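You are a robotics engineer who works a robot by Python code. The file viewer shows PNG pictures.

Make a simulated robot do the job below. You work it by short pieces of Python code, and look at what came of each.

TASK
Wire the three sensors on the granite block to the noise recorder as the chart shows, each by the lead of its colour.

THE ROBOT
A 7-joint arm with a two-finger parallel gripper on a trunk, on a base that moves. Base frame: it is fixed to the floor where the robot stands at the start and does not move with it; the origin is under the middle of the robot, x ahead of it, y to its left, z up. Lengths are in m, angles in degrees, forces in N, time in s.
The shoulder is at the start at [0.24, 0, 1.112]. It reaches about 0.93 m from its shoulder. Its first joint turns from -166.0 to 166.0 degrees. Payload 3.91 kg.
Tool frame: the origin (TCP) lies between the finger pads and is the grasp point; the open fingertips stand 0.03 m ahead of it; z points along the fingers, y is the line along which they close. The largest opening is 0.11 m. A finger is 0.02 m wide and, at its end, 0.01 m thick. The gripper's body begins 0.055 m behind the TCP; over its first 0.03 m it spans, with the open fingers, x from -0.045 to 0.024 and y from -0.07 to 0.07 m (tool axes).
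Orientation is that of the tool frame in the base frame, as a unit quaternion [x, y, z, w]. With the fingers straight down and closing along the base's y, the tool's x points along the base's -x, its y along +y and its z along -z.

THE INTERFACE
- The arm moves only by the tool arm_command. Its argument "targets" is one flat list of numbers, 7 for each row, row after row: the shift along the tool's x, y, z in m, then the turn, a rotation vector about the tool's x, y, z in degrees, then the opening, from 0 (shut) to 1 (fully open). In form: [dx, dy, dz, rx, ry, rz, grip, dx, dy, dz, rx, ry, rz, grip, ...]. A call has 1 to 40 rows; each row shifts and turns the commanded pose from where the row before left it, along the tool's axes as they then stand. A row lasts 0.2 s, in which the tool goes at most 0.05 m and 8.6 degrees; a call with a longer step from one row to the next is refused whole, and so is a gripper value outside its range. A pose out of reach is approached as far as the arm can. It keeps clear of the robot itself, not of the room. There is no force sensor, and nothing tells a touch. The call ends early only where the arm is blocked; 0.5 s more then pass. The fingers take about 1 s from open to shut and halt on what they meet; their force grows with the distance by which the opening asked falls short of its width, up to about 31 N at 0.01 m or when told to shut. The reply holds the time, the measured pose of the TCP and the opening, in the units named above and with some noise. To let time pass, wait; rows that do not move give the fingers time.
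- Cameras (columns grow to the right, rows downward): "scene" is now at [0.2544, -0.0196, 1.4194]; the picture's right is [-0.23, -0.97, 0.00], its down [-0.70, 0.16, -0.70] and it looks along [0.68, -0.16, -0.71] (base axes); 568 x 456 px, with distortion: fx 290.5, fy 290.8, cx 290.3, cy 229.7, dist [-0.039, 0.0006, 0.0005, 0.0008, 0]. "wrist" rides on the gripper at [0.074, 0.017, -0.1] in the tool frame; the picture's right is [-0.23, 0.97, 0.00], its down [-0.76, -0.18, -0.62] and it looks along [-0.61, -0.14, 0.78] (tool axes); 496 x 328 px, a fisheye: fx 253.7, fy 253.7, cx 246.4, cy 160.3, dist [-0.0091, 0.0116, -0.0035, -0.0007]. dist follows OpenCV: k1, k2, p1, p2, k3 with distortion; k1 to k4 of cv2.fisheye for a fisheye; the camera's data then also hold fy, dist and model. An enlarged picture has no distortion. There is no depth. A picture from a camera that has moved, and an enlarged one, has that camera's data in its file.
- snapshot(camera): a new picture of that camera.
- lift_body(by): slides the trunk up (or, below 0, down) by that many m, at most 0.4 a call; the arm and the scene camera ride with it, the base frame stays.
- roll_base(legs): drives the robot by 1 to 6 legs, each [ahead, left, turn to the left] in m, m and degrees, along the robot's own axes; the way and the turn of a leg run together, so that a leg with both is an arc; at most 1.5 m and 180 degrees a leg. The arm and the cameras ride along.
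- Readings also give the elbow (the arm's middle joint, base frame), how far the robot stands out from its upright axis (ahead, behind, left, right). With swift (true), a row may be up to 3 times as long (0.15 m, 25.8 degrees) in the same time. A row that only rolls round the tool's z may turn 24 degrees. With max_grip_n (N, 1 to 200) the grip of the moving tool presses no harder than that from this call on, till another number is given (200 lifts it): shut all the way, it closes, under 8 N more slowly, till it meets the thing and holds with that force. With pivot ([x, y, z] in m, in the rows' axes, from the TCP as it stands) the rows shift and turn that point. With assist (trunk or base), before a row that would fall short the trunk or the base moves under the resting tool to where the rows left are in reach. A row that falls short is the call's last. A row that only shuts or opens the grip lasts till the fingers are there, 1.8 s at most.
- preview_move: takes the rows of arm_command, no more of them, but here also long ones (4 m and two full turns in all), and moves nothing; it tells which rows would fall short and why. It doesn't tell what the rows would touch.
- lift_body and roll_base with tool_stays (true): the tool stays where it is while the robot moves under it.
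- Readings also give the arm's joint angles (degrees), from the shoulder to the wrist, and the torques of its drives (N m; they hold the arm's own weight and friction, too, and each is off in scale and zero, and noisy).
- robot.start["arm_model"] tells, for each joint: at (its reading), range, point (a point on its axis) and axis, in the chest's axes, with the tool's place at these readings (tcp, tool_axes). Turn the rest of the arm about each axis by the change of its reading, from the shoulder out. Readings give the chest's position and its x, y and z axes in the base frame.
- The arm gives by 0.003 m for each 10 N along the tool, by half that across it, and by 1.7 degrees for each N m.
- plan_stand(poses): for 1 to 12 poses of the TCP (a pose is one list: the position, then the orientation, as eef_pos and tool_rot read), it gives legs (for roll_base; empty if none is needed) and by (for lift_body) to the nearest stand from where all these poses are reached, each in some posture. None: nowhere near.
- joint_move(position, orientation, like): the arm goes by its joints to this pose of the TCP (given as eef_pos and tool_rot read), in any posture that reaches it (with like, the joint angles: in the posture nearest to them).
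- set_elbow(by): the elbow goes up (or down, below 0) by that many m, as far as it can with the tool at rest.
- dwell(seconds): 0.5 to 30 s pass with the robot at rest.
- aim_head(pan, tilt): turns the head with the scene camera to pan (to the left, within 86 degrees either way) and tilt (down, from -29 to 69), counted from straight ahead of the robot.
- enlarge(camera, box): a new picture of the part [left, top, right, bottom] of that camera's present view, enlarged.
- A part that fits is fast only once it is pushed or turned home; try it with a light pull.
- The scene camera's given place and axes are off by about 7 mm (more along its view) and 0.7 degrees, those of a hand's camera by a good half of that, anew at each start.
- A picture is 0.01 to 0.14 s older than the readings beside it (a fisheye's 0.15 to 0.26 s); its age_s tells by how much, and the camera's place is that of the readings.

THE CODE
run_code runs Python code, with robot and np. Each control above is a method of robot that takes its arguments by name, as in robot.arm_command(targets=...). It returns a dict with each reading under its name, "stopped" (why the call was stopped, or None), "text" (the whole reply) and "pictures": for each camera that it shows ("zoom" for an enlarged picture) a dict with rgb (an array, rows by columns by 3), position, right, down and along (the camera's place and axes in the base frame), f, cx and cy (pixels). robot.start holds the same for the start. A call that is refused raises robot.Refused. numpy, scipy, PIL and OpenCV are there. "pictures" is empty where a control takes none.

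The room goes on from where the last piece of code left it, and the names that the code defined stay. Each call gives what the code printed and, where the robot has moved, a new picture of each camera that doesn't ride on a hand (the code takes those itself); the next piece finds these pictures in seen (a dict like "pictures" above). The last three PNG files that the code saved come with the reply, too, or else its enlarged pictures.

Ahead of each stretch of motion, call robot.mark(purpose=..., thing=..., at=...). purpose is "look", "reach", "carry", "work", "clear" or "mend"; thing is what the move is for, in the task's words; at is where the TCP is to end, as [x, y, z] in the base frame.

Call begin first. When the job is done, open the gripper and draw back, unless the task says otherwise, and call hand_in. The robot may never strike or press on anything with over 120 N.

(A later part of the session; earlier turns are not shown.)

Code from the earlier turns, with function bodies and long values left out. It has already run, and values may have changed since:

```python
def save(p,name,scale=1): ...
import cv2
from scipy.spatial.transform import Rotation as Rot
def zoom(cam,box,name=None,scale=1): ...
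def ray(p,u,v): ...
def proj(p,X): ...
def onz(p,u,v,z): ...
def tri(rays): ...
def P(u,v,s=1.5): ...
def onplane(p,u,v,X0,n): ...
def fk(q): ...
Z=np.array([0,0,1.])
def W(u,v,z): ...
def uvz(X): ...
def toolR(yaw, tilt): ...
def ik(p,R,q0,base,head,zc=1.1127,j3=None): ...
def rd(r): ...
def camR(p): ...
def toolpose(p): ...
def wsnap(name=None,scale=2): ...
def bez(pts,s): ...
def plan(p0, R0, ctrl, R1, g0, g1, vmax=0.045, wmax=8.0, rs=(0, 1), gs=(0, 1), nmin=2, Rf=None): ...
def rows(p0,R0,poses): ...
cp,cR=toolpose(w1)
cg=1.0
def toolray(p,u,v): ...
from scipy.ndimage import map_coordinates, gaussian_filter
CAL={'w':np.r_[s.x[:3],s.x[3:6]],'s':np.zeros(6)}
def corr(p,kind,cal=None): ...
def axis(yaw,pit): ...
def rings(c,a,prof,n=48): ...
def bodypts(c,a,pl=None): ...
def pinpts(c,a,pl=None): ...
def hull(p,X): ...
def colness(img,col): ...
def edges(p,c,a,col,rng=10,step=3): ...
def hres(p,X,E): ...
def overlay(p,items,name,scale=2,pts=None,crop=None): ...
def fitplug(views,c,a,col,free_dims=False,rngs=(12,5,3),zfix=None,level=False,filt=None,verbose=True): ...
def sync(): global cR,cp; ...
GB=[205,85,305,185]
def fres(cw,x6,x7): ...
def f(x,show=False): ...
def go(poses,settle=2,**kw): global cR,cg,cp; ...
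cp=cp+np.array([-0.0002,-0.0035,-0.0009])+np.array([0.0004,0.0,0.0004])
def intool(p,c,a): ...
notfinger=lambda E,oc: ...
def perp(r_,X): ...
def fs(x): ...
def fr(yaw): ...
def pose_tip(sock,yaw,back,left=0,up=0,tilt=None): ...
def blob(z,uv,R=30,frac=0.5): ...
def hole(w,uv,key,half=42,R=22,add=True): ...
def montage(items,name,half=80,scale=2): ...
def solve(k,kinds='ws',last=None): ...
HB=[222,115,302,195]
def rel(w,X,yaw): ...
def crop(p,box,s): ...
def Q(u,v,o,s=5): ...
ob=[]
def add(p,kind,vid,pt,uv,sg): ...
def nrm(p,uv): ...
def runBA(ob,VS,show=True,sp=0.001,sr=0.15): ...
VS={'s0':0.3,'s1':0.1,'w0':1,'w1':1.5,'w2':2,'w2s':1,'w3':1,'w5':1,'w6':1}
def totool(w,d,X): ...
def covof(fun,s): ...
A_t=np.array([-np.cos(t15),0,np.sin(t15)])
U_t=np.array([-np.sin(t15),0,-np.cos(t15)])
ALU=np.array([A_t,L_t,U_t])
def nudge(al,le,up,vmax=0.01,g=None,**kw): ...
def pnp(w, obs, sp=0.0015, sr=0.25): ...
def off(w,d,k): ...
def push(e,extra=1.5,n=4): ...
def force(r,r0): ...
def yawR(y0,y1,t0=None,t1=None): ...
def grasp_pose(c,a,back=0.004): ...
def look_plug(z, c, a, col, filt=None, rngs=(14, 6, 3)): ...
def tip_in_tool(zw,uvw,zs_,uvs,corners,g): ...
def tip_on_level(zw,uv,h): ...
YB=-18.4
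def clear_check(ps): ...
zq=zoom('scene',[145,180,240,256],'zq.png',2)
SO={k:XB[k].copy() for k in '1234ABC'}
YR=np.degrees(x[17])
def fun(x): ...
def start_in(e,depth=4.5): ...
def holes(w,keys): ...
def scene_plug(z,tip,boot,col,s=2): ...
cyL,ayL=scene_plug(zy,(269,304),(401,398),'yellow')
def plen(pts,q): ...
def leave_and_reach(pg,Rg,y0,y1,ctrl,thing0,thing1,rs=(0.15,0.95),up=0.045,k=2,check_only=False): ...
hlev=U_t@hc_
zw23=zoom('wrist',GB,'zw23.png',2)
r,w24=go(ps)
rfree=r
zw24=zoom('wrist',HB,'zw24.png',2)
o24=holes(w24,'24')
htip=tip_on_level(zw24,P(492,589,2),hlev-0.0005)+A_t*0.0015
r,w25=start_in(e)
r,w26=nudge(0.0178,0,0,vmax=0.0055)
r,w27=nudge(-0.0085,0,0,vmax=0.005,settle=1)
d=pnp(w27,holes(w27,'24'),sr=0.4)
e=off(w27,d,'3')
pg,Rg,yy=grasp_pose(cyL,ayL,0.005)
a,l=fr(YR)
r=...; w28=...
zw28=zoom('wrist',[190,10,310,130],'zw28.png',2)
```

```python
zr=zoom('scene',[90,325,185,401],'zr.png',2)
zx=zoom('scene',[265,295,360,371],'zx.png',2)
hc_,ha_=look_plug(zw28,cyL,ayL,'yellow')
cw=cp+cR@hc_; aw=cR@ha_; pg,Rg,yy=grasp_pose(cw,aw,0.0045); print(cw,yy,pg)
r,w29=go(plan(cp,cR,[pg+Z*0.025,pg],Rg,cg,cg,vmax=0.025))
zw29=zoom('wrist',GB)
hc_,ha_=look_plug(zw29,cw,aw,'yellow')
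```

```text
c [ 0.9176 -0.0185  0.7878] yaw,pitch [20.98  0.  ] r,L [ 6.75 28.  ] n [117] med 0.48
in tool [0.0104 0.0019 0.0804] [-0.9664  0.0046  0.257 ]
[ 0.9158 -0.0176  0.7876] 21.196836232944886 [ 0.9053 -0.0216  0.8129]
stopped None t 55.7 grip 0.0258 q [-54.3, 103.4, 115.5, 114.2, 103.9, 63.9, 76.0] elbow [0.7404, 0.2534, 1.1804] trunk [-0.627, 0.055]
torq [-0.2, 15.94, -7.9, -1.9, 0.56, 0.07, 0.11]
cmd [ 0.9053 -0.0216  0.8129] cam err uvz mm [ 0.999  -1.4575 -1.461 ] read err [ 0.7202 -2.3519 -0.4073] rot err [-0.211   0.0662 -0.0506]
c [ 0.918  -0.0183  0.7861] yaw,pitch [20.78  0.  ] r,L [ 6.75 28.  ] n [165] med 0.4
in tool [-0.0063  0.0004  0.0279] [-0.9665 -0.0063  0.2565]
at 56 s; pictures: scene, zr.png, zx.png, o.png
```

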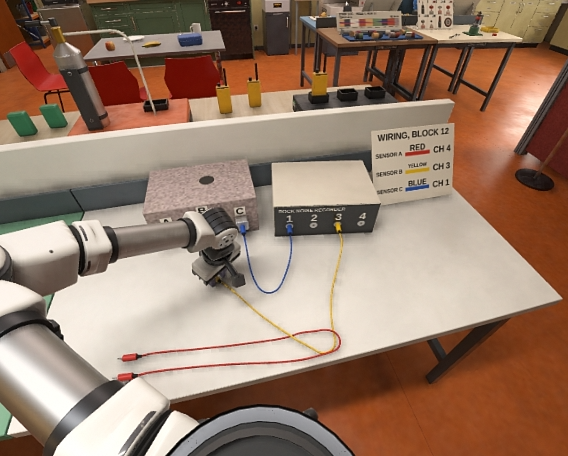

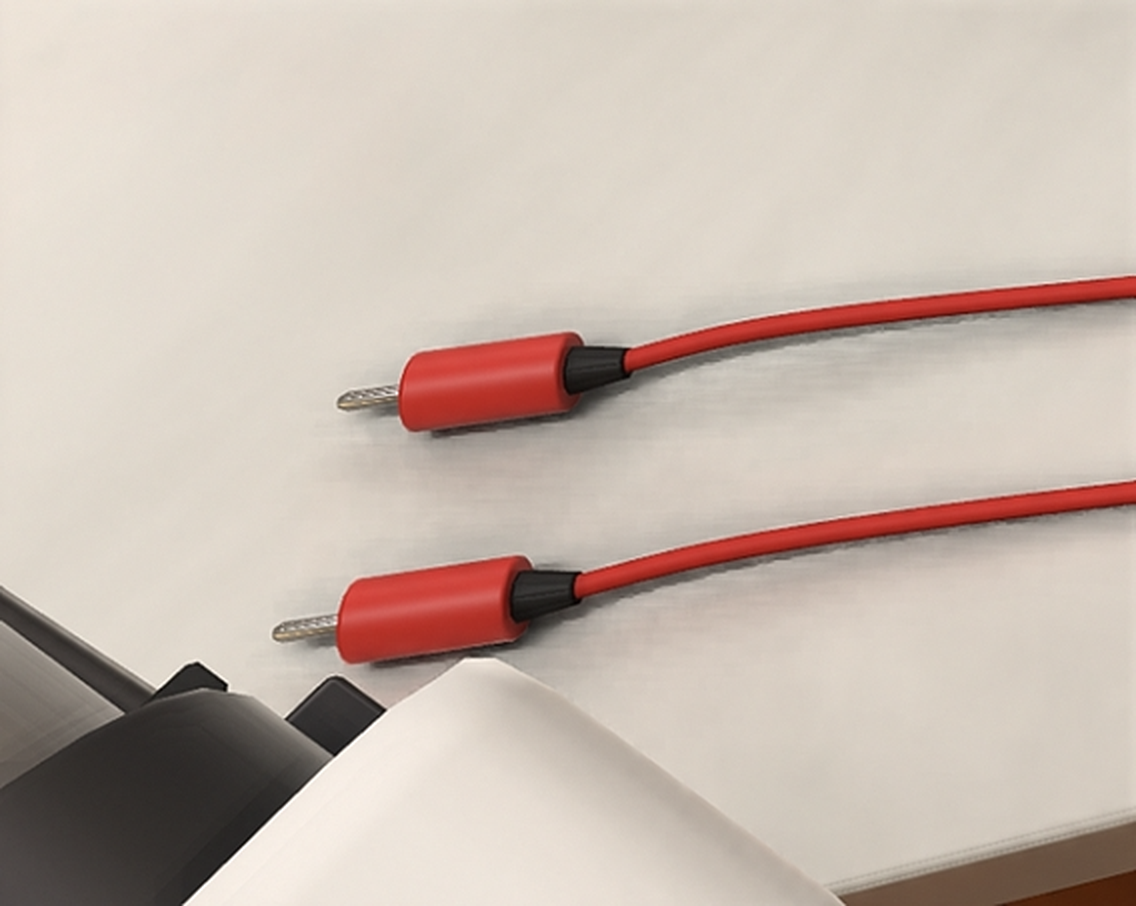

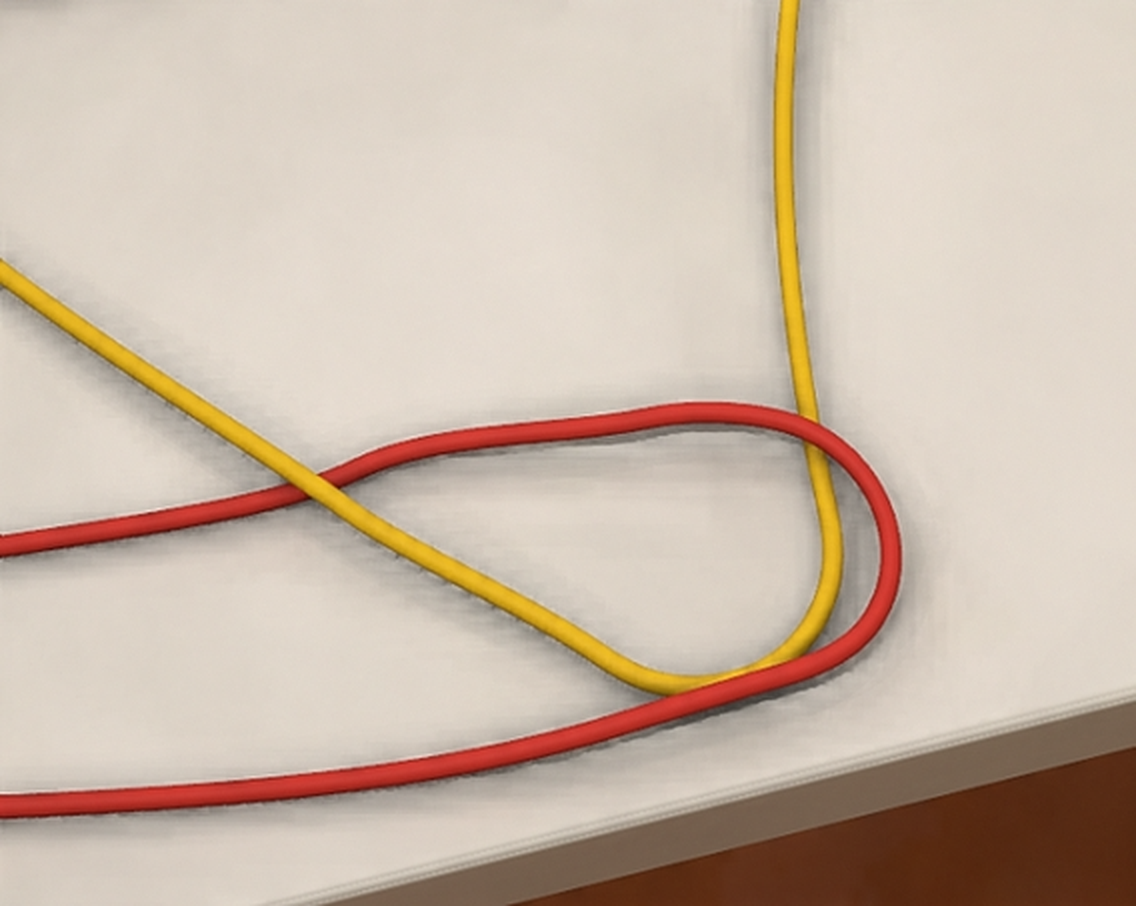

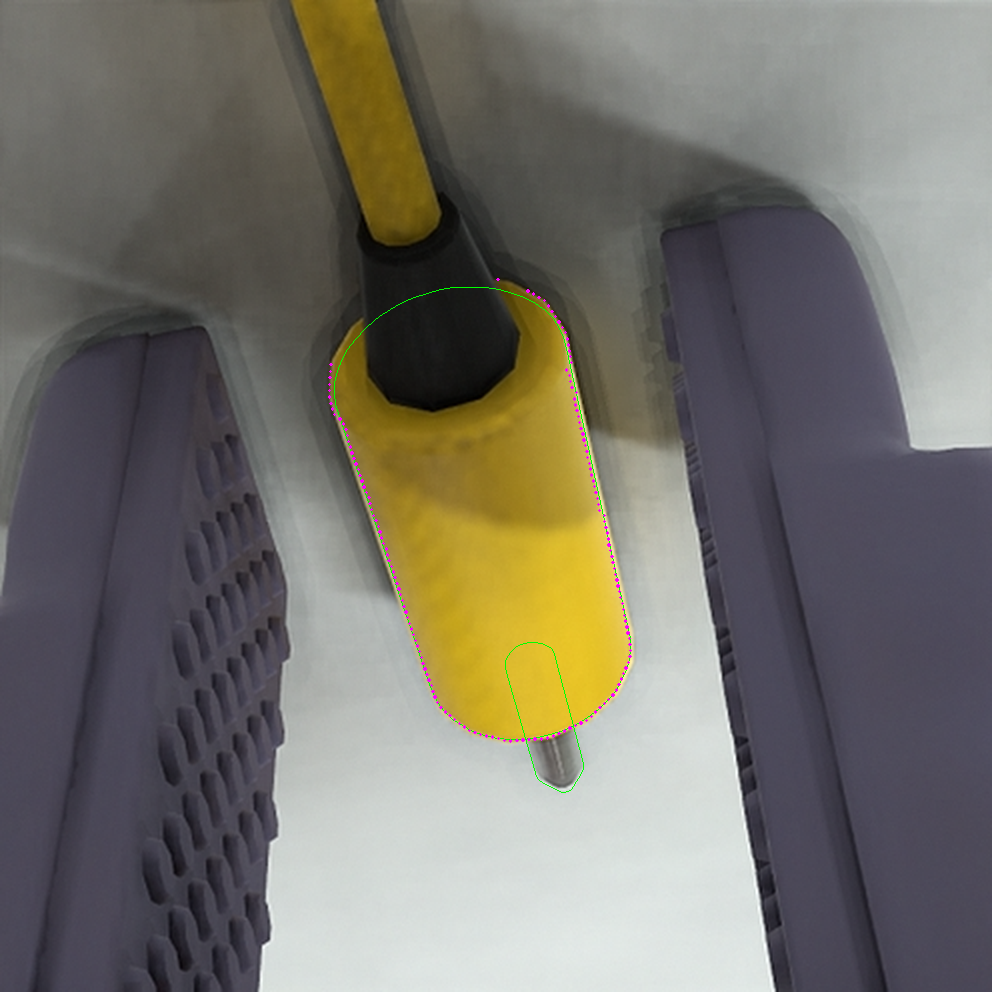

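```python
hlev=U_t@hc_; print(hlev)
crF,arF=scene_plug(zr,(336,403),(628,361),'red'); crN,arN=scene_plug(zr,(272,633),(579,586),'red')
r,w30=go([(cp,cR,0.0)],settle=1)
zw30=zoom('wrist',GB,'zw30.png',2)
assert 0.0115<r['grip_width']<0.0135
htip=tip_on_level(zw30,P(555,770,2),hlev-0.0003)+A_t*0.0015
BIAS=W(-0.0005,0.0008,0.0015)
p1,R1=pose_tip(SO['B'],YB,0.006,0.0005,0.0); p1=p1+BIAS
a,l=fr(YB)
ps=plan(cp,cR,[cp+Z*0.05,p1-a*0.045,p1],R1,0,0,vmax=0.025,wmax=8.3,rs=(0.1,0.85),Rf=yawR(yy,YB))
clear_check(ps)
robot.mark(purpose='carry',thing='yellow lead, second plug to sensor B',at=[float(x) for x in pose_tip(SO['B'],YB,-0.014)[0]])
r,w31=go(ps); save(w31,'w31.png',2); rfree=r
zw31=zoom('wrist',HB,'zw31.png',2)
```

```text
-0.025278566561148474
len 0.0522 yaw 66.2
c [0.8201 0.2166 0.7876] yaw,pitch [65.85  0.  ] r,L [ 6.75 28.  ] n [72] med 0.25
uvz [0.7058 0.4706 0.7876]
len 0.0523 yaw 66.3
c [0.7836 0.2332 0.7876] yaw,pitch [65.97  0.  ] r,L [ 6.75 28.  ] n [77] med 0.37
uvz [0.6658 0.4745 0.7876]
stopped None t 56.7 grip 0.0126 q [-54.3, 103.4, 115.6, 114.2, 103.9, 63.9, 76.0] elbow [0.7404, 0.2534, 1.1804] trunk [-0.627, 0.055]
torq [-0.57, 16.68, -8.37, -1.67, 0.5, 0.18, 0.1]
cmd [ 0.9053 -0.0216  0.8129] cam err uvz mm [ 0.9671 -1.465  -1.901 ] read err [ 0.7202 -2.3519 -0.9073] rot err [-0.2076  0.0906 -0.0514]
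clearance mm [96, 95, 92, 85, 76, 66, 52, 44]
stopped None t 58.9 grip 0.0126 q [-54.6, 103.5, 107.8, 99.0, 90.2, 59.5, 134.2] elbow [0.7431, 0.254, 1.1872] trunk [-0.627, 0.055]
torq [-0.46, 18.08, -9.06, -3.19, 0.53, -0.29, 0.14]
cmd [ 0.9956 -0.0365  0.8799] cam err uvz mm [ 2.0266 -3.391  -0.9972] read err [ 1.3501 -4.9355 -1.289 ] rot err [-0.1657 -0.3475 -0.0923]
at 59 s; pictures: scene, zw30.png, w31.png, zw31.png
```

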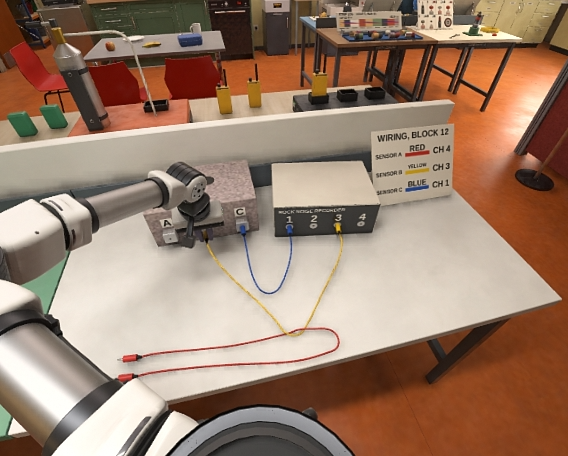

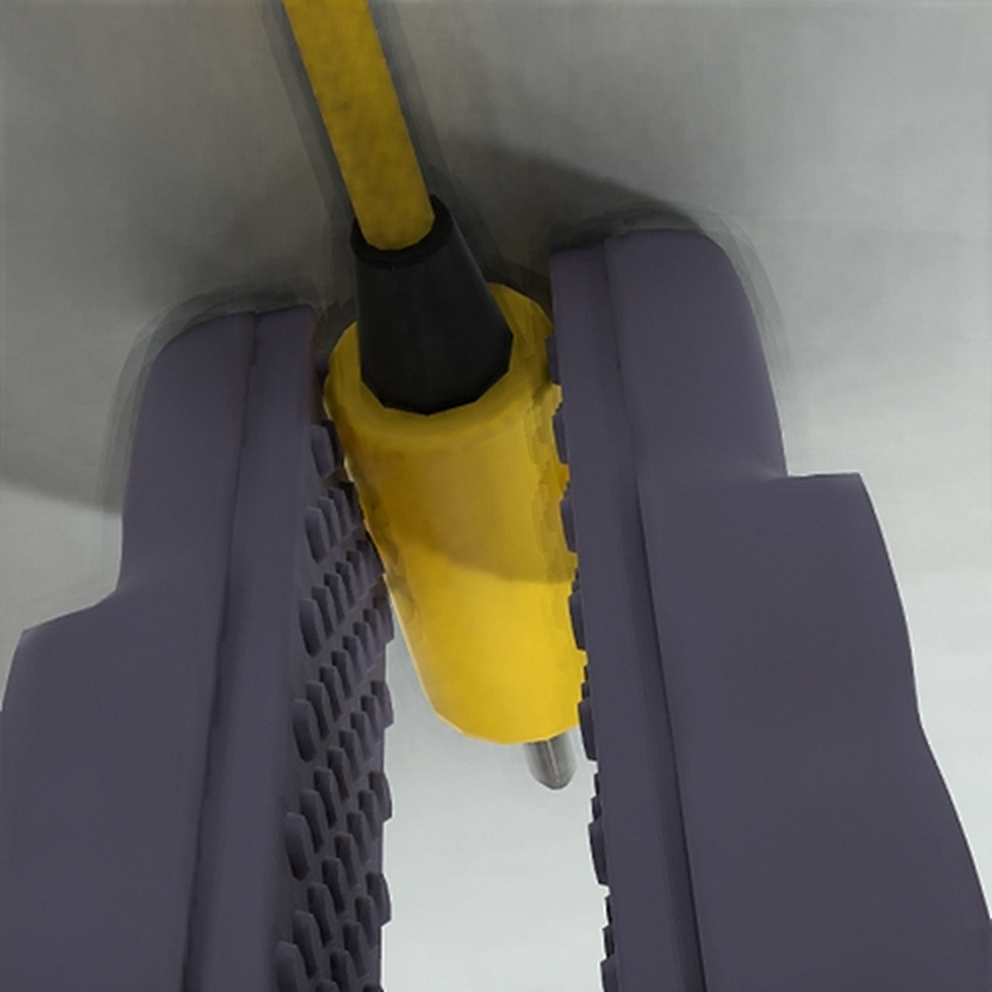

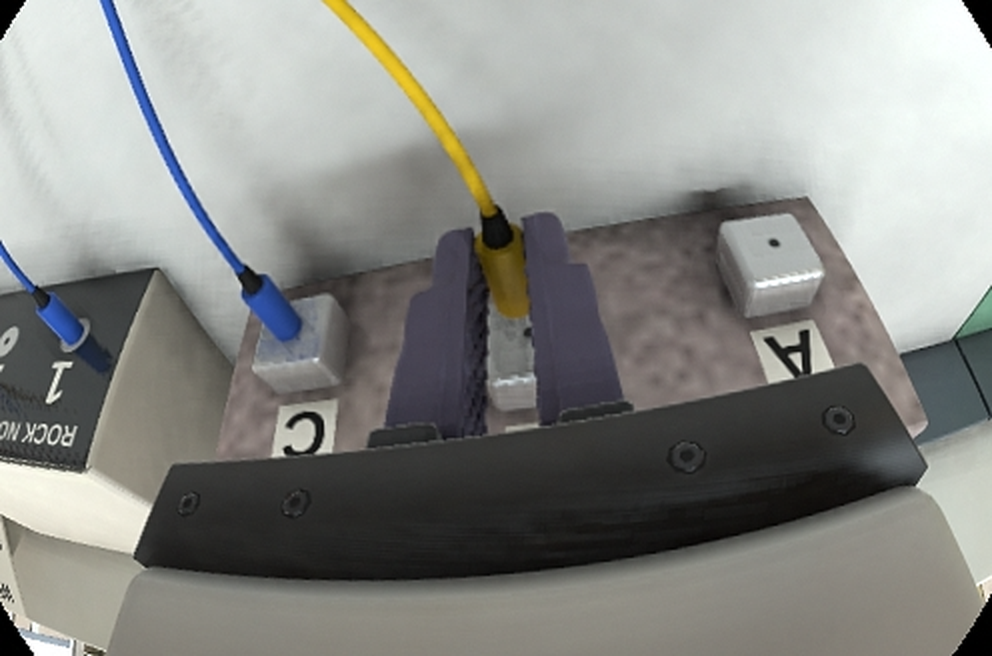

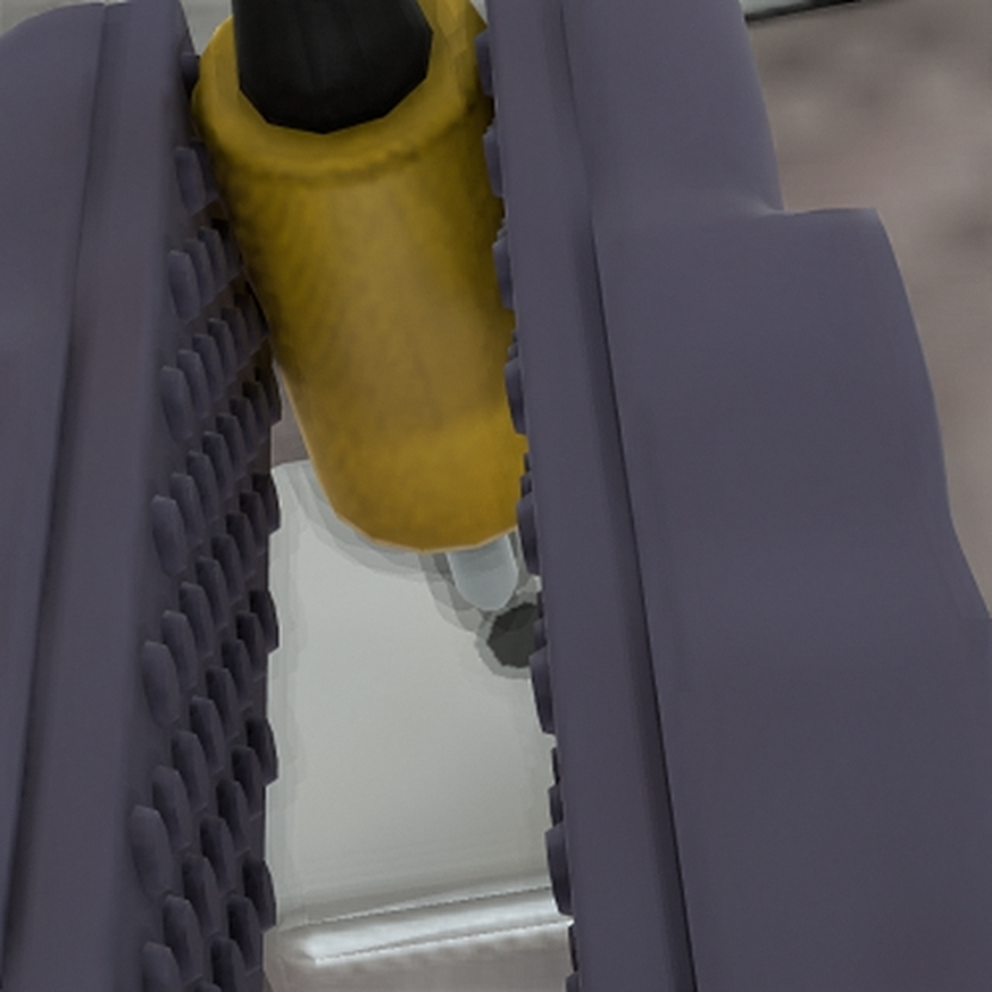

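```python
zA,cA=hole(w31,(387,121.3),'A',add=False)
z2,c2_=hole(w31,(3.5,170.5),'2',add=False,half=30,R=18)
zc=zoom('wrist',[105,125,190,225],'zc.png',2)
zbl=zoom('wrist',[350,85,440,205],'zbl.png',2)
montage([(zA,cA),(z2,c2_)],'m.png')
```

```text
A guess [210. 270.] found [209.8 271.5] axes [ 9.3 15.1] f 970.9
2 guess [ 84. 244.] found [ 78.8 244.4] axes [ 8.4 21.8] f 1334.5
at 59 s; pictures: zc.png, zbl.png, m.png
```

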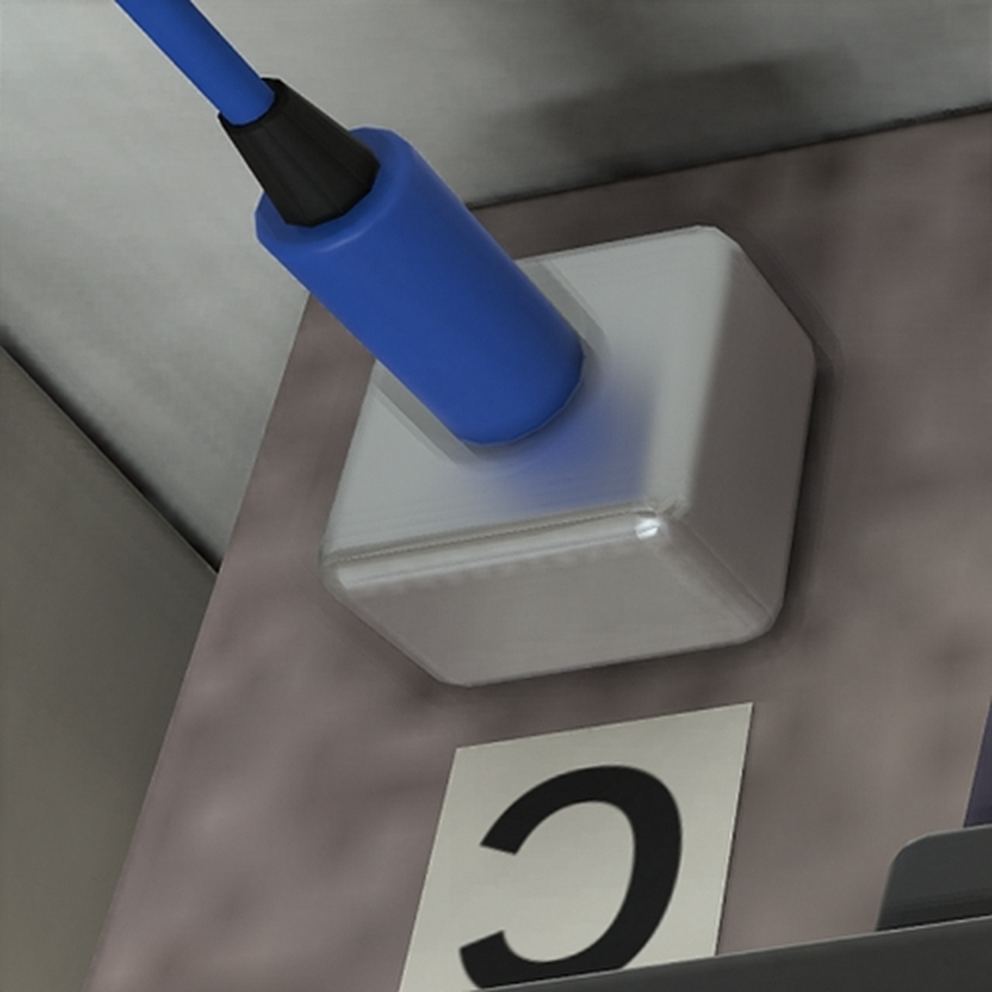

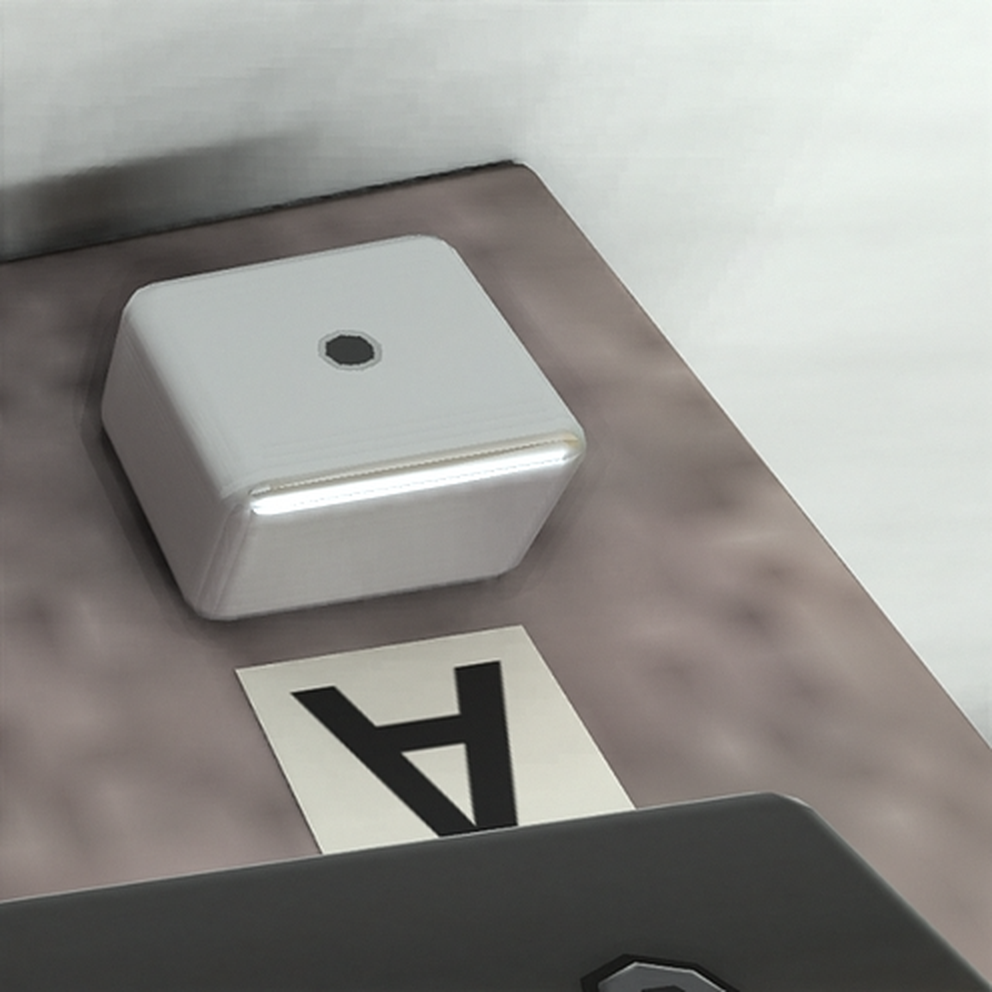

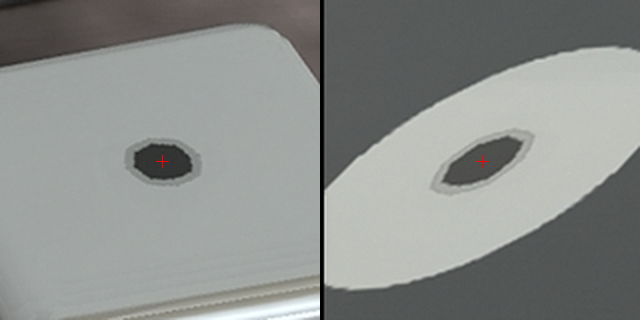

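```python
add(zA,'w','w31','A',cA,0.6); add(z2,'w','w31','2',c2_,0.8); add(zc,'w','w31','Cbl',P(752,703,2),0.7); add(zw31,'w','w31','B',P(528,633,2),1.2)
add(zbl,'w','w31','Abl',P(523,626,2),0.7); add(zq,'s','s1','Abl',P(215,562,2),0.6); add(zbl,'w','w31','Abr',P(236,669,2),0.7); add(zq,'s','s1','Abr',P(347,542,2),0.6)
VS['w31']=1
x,dv,XB,sB,unp=runBA(ob,VS,show=False); print(sB.cost,np.degrees(x[17]),x[18],dv['w31']*[1e3,1e3,1e3,57.3,57.3,57.3])
CAL['w']=x[:6].copy(); CAL['s']=x[6:12].copy(); SO={k:XB[k].copy() for k in '1234ABC'}
print([uvz(XB[k]) for k in ['A','B','C','Abl','Abr','Cbl','Ctl']])
htip=tip_on_level(zw31,P(487,586,2),hlev-0.0003)+A_t*0.0015
e=off(w31,dv['w31'],'B')
def corr2(p,d):
    q=corr(p,'w'); R=Rot.from_rotvec(d[3:]).as_matrix(); q['position']=q['position']+d[:3]
    for k in('right','down','along'): q[k]=R@q[k]
    return q
def seat(z,d,k,yaw,col,name=None):
    v=corr2(z,d) if d is not None else corr(z,'s'); a,l=fr(yaw); c=SO[k]-a*0.0142
    c,a2,E=fitplug([v],c,a,col,rngs=(10,5,3),zfix=SO[k][2],level=True,verbose=False)
    print(k,'gap to face mm',round(((SO[k]-c)@a-0.0142)*1000,2),'side',round((c-SO[k])@l*1000,2),'yaw',np.degrees(np.arctan2(a2[1],a2[0])).round(1),len(E[0]))
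    if name: overlay(v,[bodypts(SO[k]-a*0.0142,a)],name,2,pts=E[0])
seat(zc,dv['w31'],'C',YB,'blue','o.png')
z1=zoom('wrist',[5,135,60,190]); seat(z1,dv['w31'],'1',YR,'blue','o2.png')
```

```text
29.29428962418972 -28.70912026814924 0.07003282007378944 [-0.1908  0.4897  0.0243  0.0392  0.0566  0.0566]
[array([1.0024, 0.3864, 0.8305]), array([1.0024, 0.2866, 0.8523]), array([1.0032, 0.1866, 0.8295]), array([1.0247, 0.4005, 0.8548]), array([1.0256, 0.3713, 0.8539]), array([1.0269, 0.2014, 0.8531]), array([1.0268, 0.2015, 0.8827])]
hole - tip (ahead,left,up) mm [ 5.3611  1.2941 -1.1611]
C gap to face mm 0.22 side 0.03 yaw -19.1 114
1 gap to face mm -1.01 side -0.08 yaw -28.4 150
at 59 s; pictures: o.png, o2.png
```

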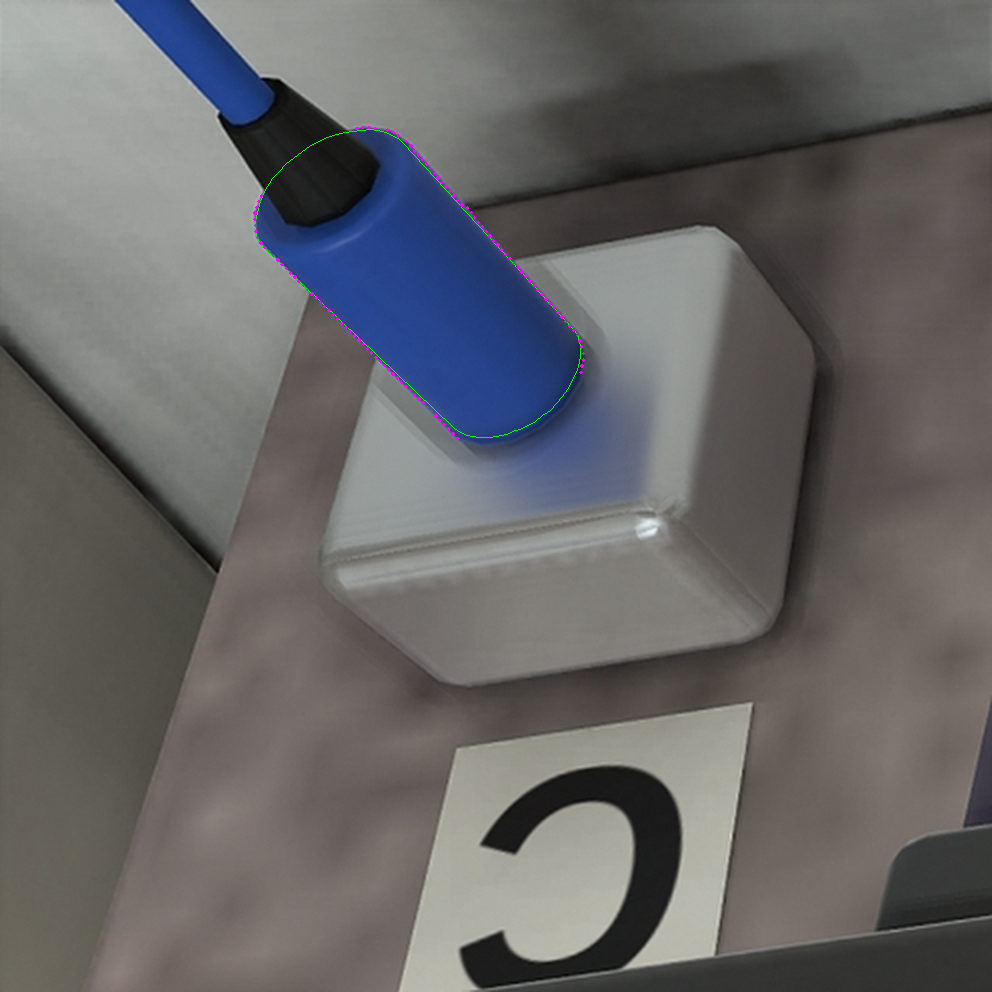

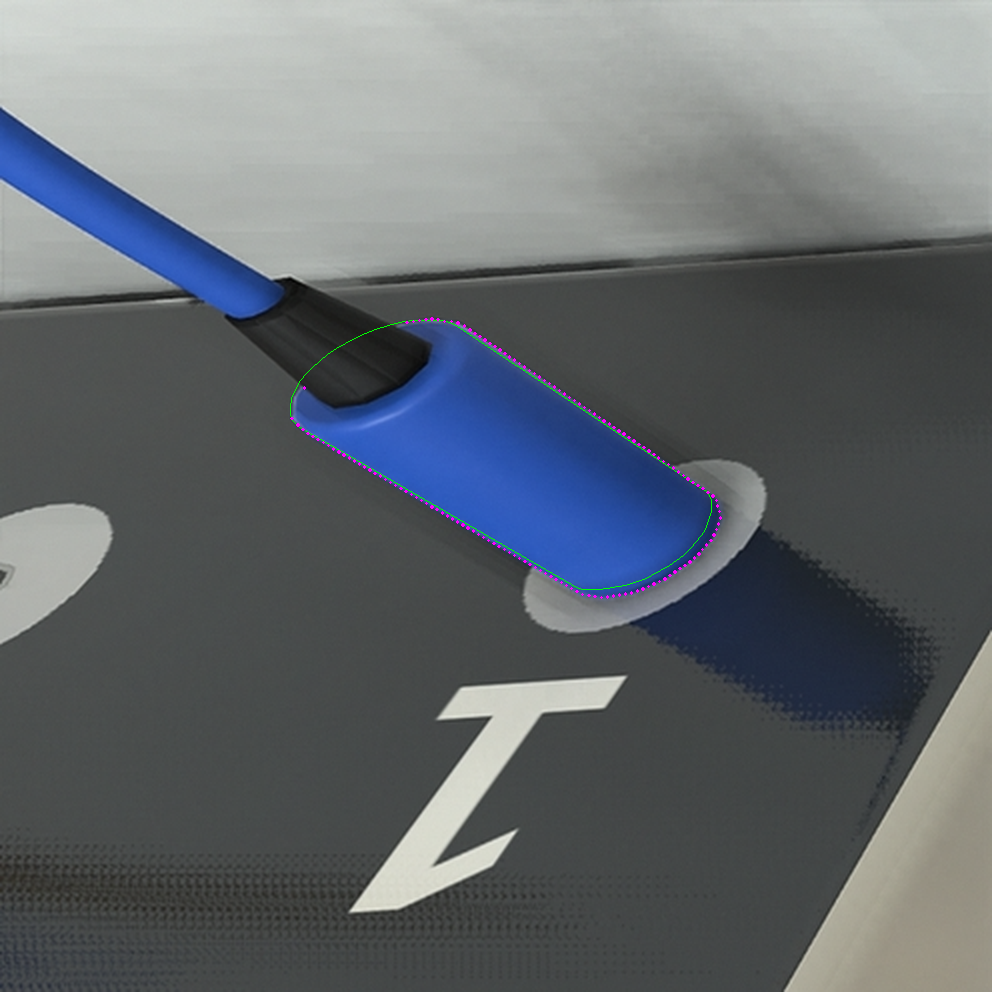

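```python
robot.mark(purpose='work',thing='yellow plug into sensor B',at=[float(v) for v in cp+cR@A_t*0.020])
r,w32=start_in([5.2,1.5,-0.8]); force(r,rfree)
zw32=zoom('wrist',HB,'zw32.png',2)
```

```text
stopped None t 60.1 grip 0.0126 q [-53.7, 102.8, 107.8, 96.5, 89.4, 59.8, 136.3] elbow [0.7434, 0.2486, 1.1854] trunk [-0.627, 0.055]
torq [-2.09, 19.34, -8.94, -4.06, 1.22, -0.21, 0.07]
cmd [ 1.0053 -0.0381  0.8791] cam err uvz mm [ 1.3304 -2.3696 -1.4794] read err [ 1.3759 -3.0891 -2.689 ] rot err [-0.248  -0.1164 -0.3805]
push force (ahead,left,up) N [1.1 2.1 1. ]
at 60 s; pictures: scene, zw32.png
```

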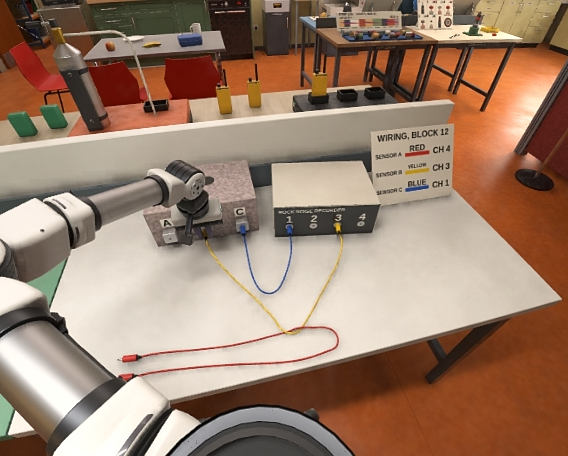

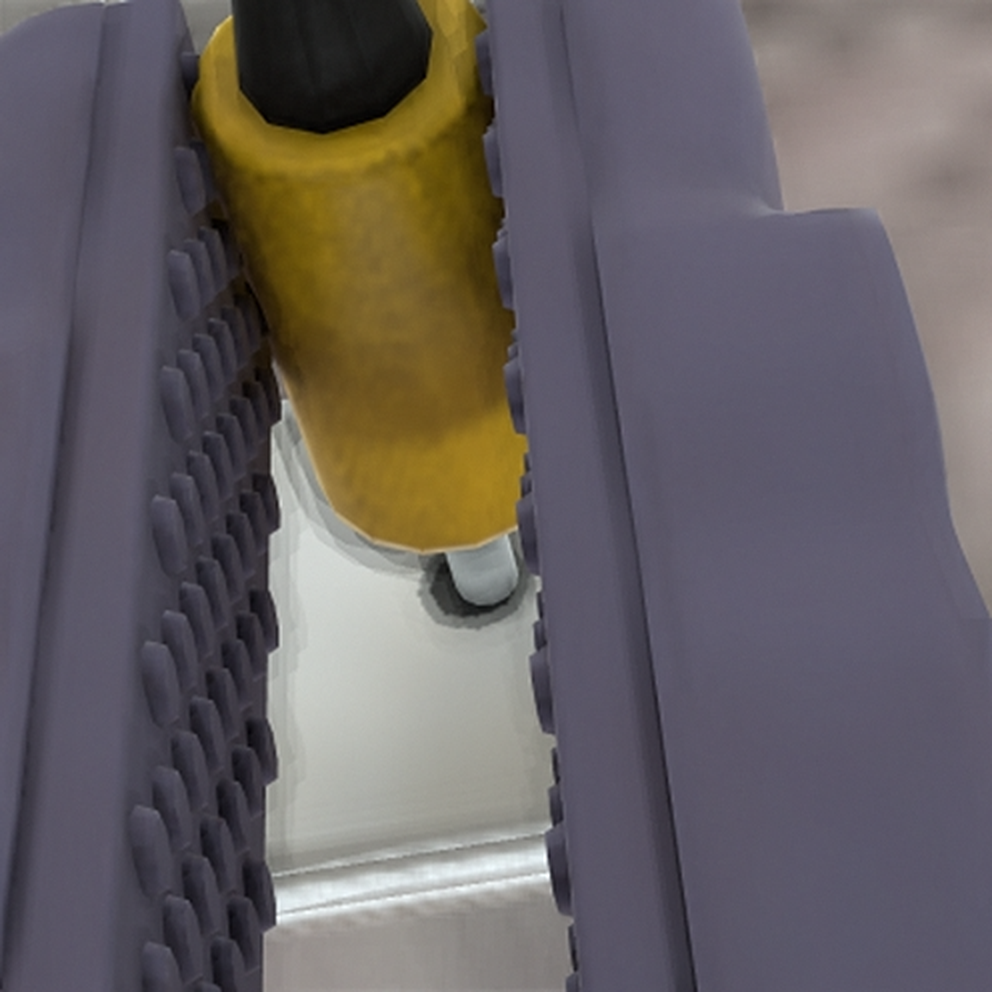

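```python
A=cR@ALU.T; p=cp+A@np.array([0,-0.0005,0.0003])
r,w33=go([(p+A[:,0]*s,cR,0.0) for s in (0.002,0.006,0.011,0.0155,0.0185)]); force(r,rfree)
zw33=zoom('wrist',HB,'zw33.png',2)
def blockpnp(w):
    o=holes(w,'A')
    for k in('Cbl','Abl','Abr'):
        uv=proj(corr(w,'w'),[XB[k]])[0]
        if 20<uv[0]<476:
            z=zoom('wrist',[uv[0]-30,uv[1]-30,uv[0]+30,uv[1]+30]); g=proj(corr(z,'w'),[XB[k]])[0]
            im=gaussian_filter(np.asarray(z['rgb']).astype(np.float32).mean(2),1.0); Hs=cv2.cornerMinEigenVal(im,9,3)
            yy_,xx_=np.mgrid[:im.shape[0],:im.shape[1]]; j=np.argmax(np.where(np.hypot(xx_-g[0],yy_-g[1])<24,Hs,0)); y0,x0=np.unravel_index(j,im.shape)
            c=cv2.cornerSubPix(im,np.array([[[x0,y0]]],np.float32),(9,9),(-1,-1),(3,40,0.01))[0,0]; print(k,g.round(1),c); o.append((z,c.astype(float),XB[k],1.2))
    return o
d=pnp(w33,blockpnp(w33),sr=0.4); e=off(w33,d,'B')
```

```text
stopped None t 61.6 grip 0.0126 q [-51.7, 102.0, 107.7, 92.7, 87.7, 61.2, 138.7] elbow [0.751, 0.242, 1.1786] trunk [-0.627, 0.055]
torq [0.14, 23.36, -13.62, -10.43, 4.29, -4.45, 0.09]
cmd [ 1.0227 -0.0444  0.8794] cam err uvz mm [-6.6596 -2.565  -2.0849] read err [-6.8443 -3.4577 -2.589 ] rot err [ 0.0498  0.854  -0.3915]
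push force (ahead,left,up) N [25.7  1.4  0. ]
A guess [206. 276.] found [204.6 268.8] axes [ 8.9 15.9] f 908.5
Cbl [265.1 235.8] [260.2852 225.3034]
Abl [217.8 254.9] [213.7056 244.4784]
Abr [226.1 251.3] [221.9322 240.4066]
pnp [ 0.38 -0.21  0.27] [-0.02 -0.26  0.06] res [0.5 0.1 0.7 0.4]
hole - tip (ahead,left,up) mm [-14.951   -0.0001   0.1808]
at 62 s; pictures: scene, zw33.png
```

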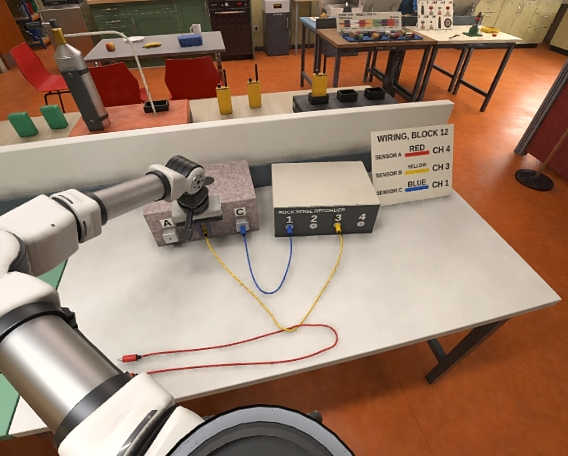

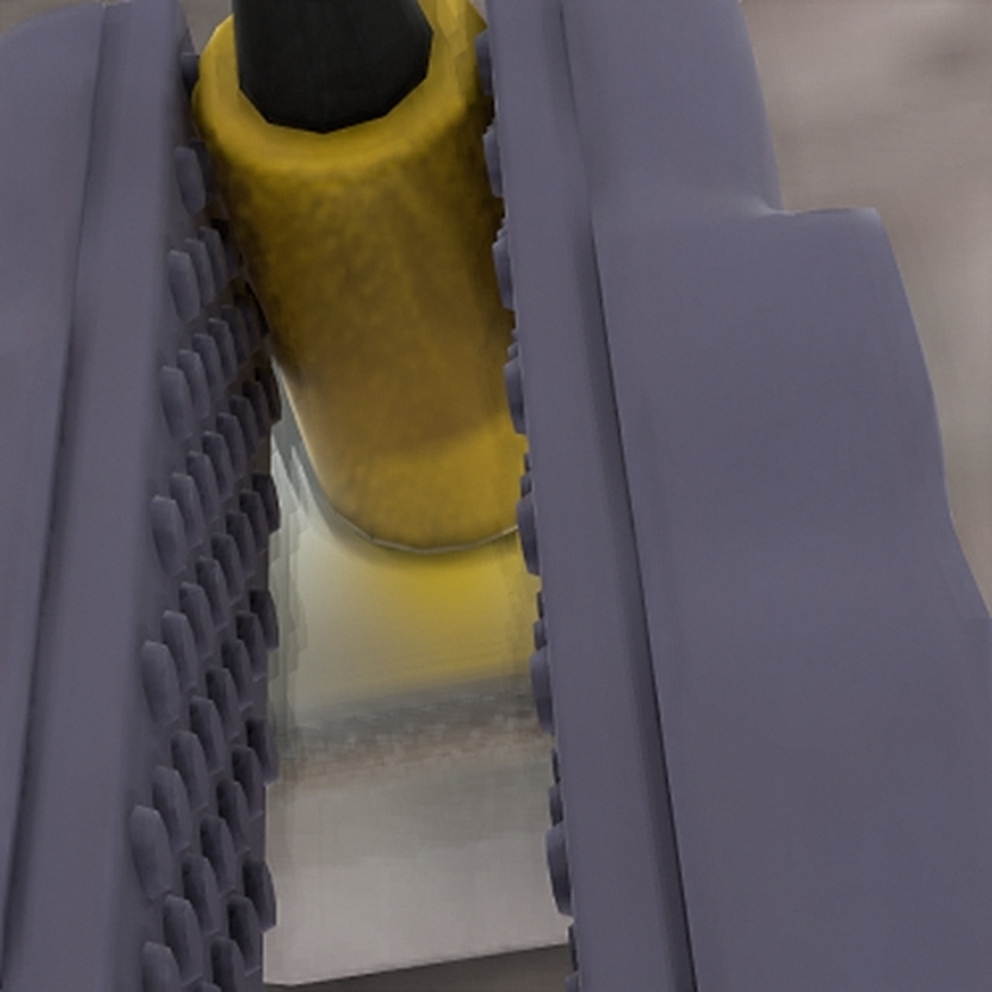

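```python
r,w34=nudge(-0.0100,0,0,vmax=0.006,settle=1); force(r,rfree)
d=pnp(w34,blockpnp(w34),sr=0.4); e=off(w34,d,'B')
zr=zoom('scene',[90,325,185,401],'zr.png',2)
pg,Rg,yy=grasp_pose(crF,arF,0.0045); a,l=fr(YB)
ctrl=[cp+Z*0.05-a*0.02,W(0.85,0.36,0.93),pg+Z*0.10]
leave_and_reach(pg,Rg,YB,yy,ctrl,'','',check_only=True)
for j3 in (90,105,120): print(ik(pg,Rg,np.array([-90,90,110,120,110,90,70.]),np.array([0.206,0.154,0]),-19.06,j3=j3))
```

```text
stopped None t 62.4 grip 0.0126 q [-52.5, 102.3, 107.7, 94.2, 89.1, 59.9, 137.5] elbow [0.7468, 0.242, 1.1791] trunk [-0.627, 0.055]
torq [-3.66, 20.2, -8.72, -2.73, 0.06, 1.4, 0.1]
cmd [ 1.0132 -0.0413  0.8794] cam err uvz mm [ 2.8062 -2.2388 -0.9809] read err [ 2.1444 -3.5051 -3.589 ] rot err [-0.3571 -0.1868 -0.5562]
push force (ahead,left,up) N [-9.6  3.7  6.5]
A guess [206. 276.] found [209.2 277. ] axes [ 9.1 15.9] f 908.5
Cbl [264.4 236.7] [256.2798 239.4645]
Abl [217.7 256.1] [221.0706 257.5706]
Abr [225.2 252.1] [228.7459 255.8636]
pnp [ 0.68 -0.49 -1.01] [-0.01 -0.03  0.15] res [0.4 0.1 0.9 0.5]
hole - tip (ahead,left,up) mm [-14.9193  -0.0585   0.2816]
14 every row is in reach
clearance mm [45, 61, 67, 73, 91, 111, 134, 157, 180, 203, 222, 238, 246, 248]
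z [np.float64(0.892), np.float64(0.905), np.float64(0.912), np.float64(0.916), np.float64(0.919), np.float64(0.919), np.float64(0.917), np.float64(0.913), np.float64(0.907), np.float64(0.899), np.float64(0.89), np.float64(0.878), np.float64(0.869), np.float64(0.858)]
(array([-99.9051,  53.6977,  90.0046, 126.9447, 136.242 , 114.286 ,
        79.8827]), np.float64(4.1452640531082126e-06))
(array([-95.4666,  85.6961, 105.0003, 126.9405, 115.8085,  87.9463,
        60.712 ]), np.float64(5.106244697550432e-07))
(array([-85.2705, 110.3133, 119.9978, 126.9382, 104.6952,  62.9572,
        51.2798]), np.float64(1.287494242976454e-06))
at 62 s; pictures: scene, zr.png
```

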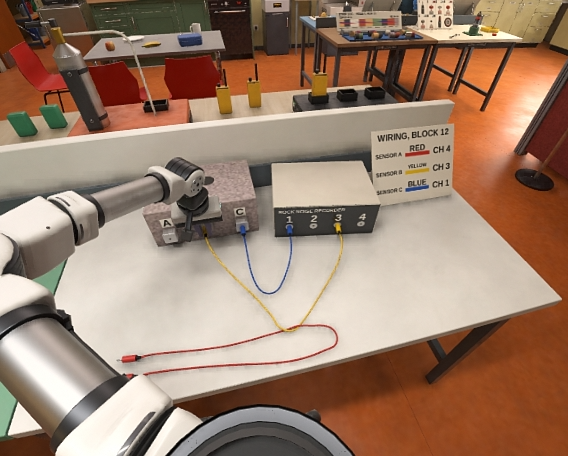

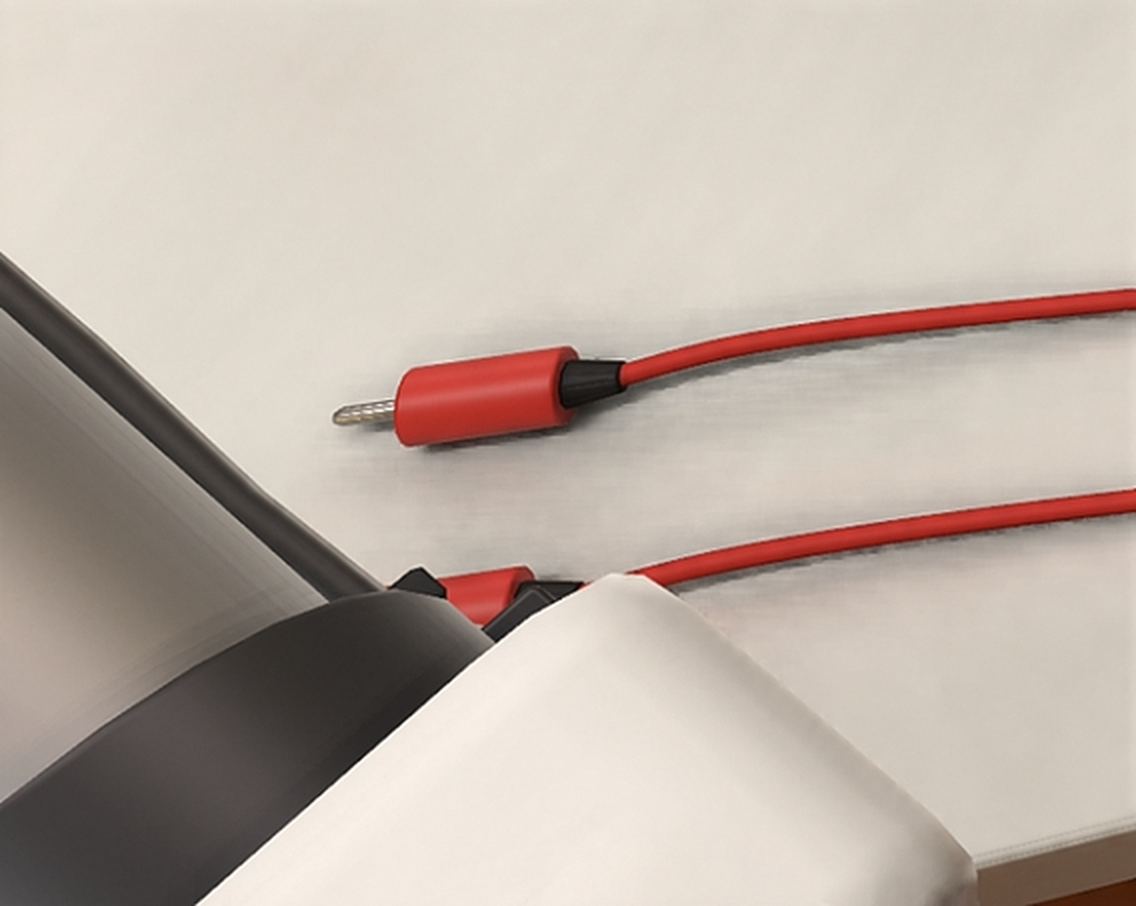

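```python
crF,arF=scene_plug(zr,(332,417),(624,373),'red')
pg,Rg,yy=grasp_pose(crF,arF,0.0045)
ctrl=[cp+Z*0.06-a*0.02,W(0.85,0.36,0.93),pg+Z*0.10]
r,w35=leave_and_reach(pg,Rg,YB,yy,ctrl,'yellow plug in sensor B','red lead, first plug')
save(w35,'w35.png',2)
zw35=zoom('wrist',[190,20,310,140]); hc_,ha_=look_plug(zw35,crF,arF,'red')
```

```text
len 0.0521 yaw 66.5
c [0.8201 0.2174 0.7876] yaw,pitch [66.1  0. ] r,L [ 6.75 28.  ] n [73] med 0.07
uvz [0.7054 0.4713 0.7876]
14 every row is in reach
clearance mm [44, 62, 71, 76, 90, 110, 133, 156, 180, 202, 222, 238, 246, 248]
z [np.float64(0.893), np.float64(0.909), np.float64(0.916), np.float64(0.92), np.float64(0.922), np.float64(0.922), np.float64(0.919), np.float64(0.915), np.float64(0.908), np.float64(0.9), np.float64(0.89), np.float64(0.878), np.float64(0.869), np.float64(0.858)]
stopped None t 63.3 grip 0.0254 q [-52.8, 102.4, 107.7, 94.5, 89.1, 60.0, 137.0] elbow [0.7468, 0.2461, 1.1844] trunk [-0.627, 0.055]
torq [-0.14, 19.61, -9.32, -2.83, 0.36, -0.1, 0.12]
cmd [ 1.0132 -0.0413  0.8794] cam err uvz mm [ 1.1367 -1.2808 -1.4834] read err [ 1.4966 -1.613  -2.089 ] rot err [-0.3825 -0.3698  0.0257]
stopped None t 66.7 grip 0.0254 q [-91.7, 107.0, 109.1, 129.0, 101.8, 72.2, 56.0] elbow [0.5726, 0.3989, 1.2067] trunk [-0.627, 0.055]
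torq [-0.45, 14.96, -8.15, -1.73, 0.33, 0.37, 0.16]
cmd [0.8155 0.2071 0.8579] cam err uvz mm [ 0.8872  0.5265 -1.6147] read err [ 0.0505 -0.4731 -0.9073] rot err [-0.1997 -0.1541 -0.2897]
c [0.8193 0.2191 0.7863] yaw,pitch [65.96  0.  ] r,L [ 6.75 28.  ] n [120] med 0.18
in tool [0.0064 0.0025 0.0707] [-0.9665  0.0026  0.2568]
at 67 s; pictures: scene, w35.png, o.png
```

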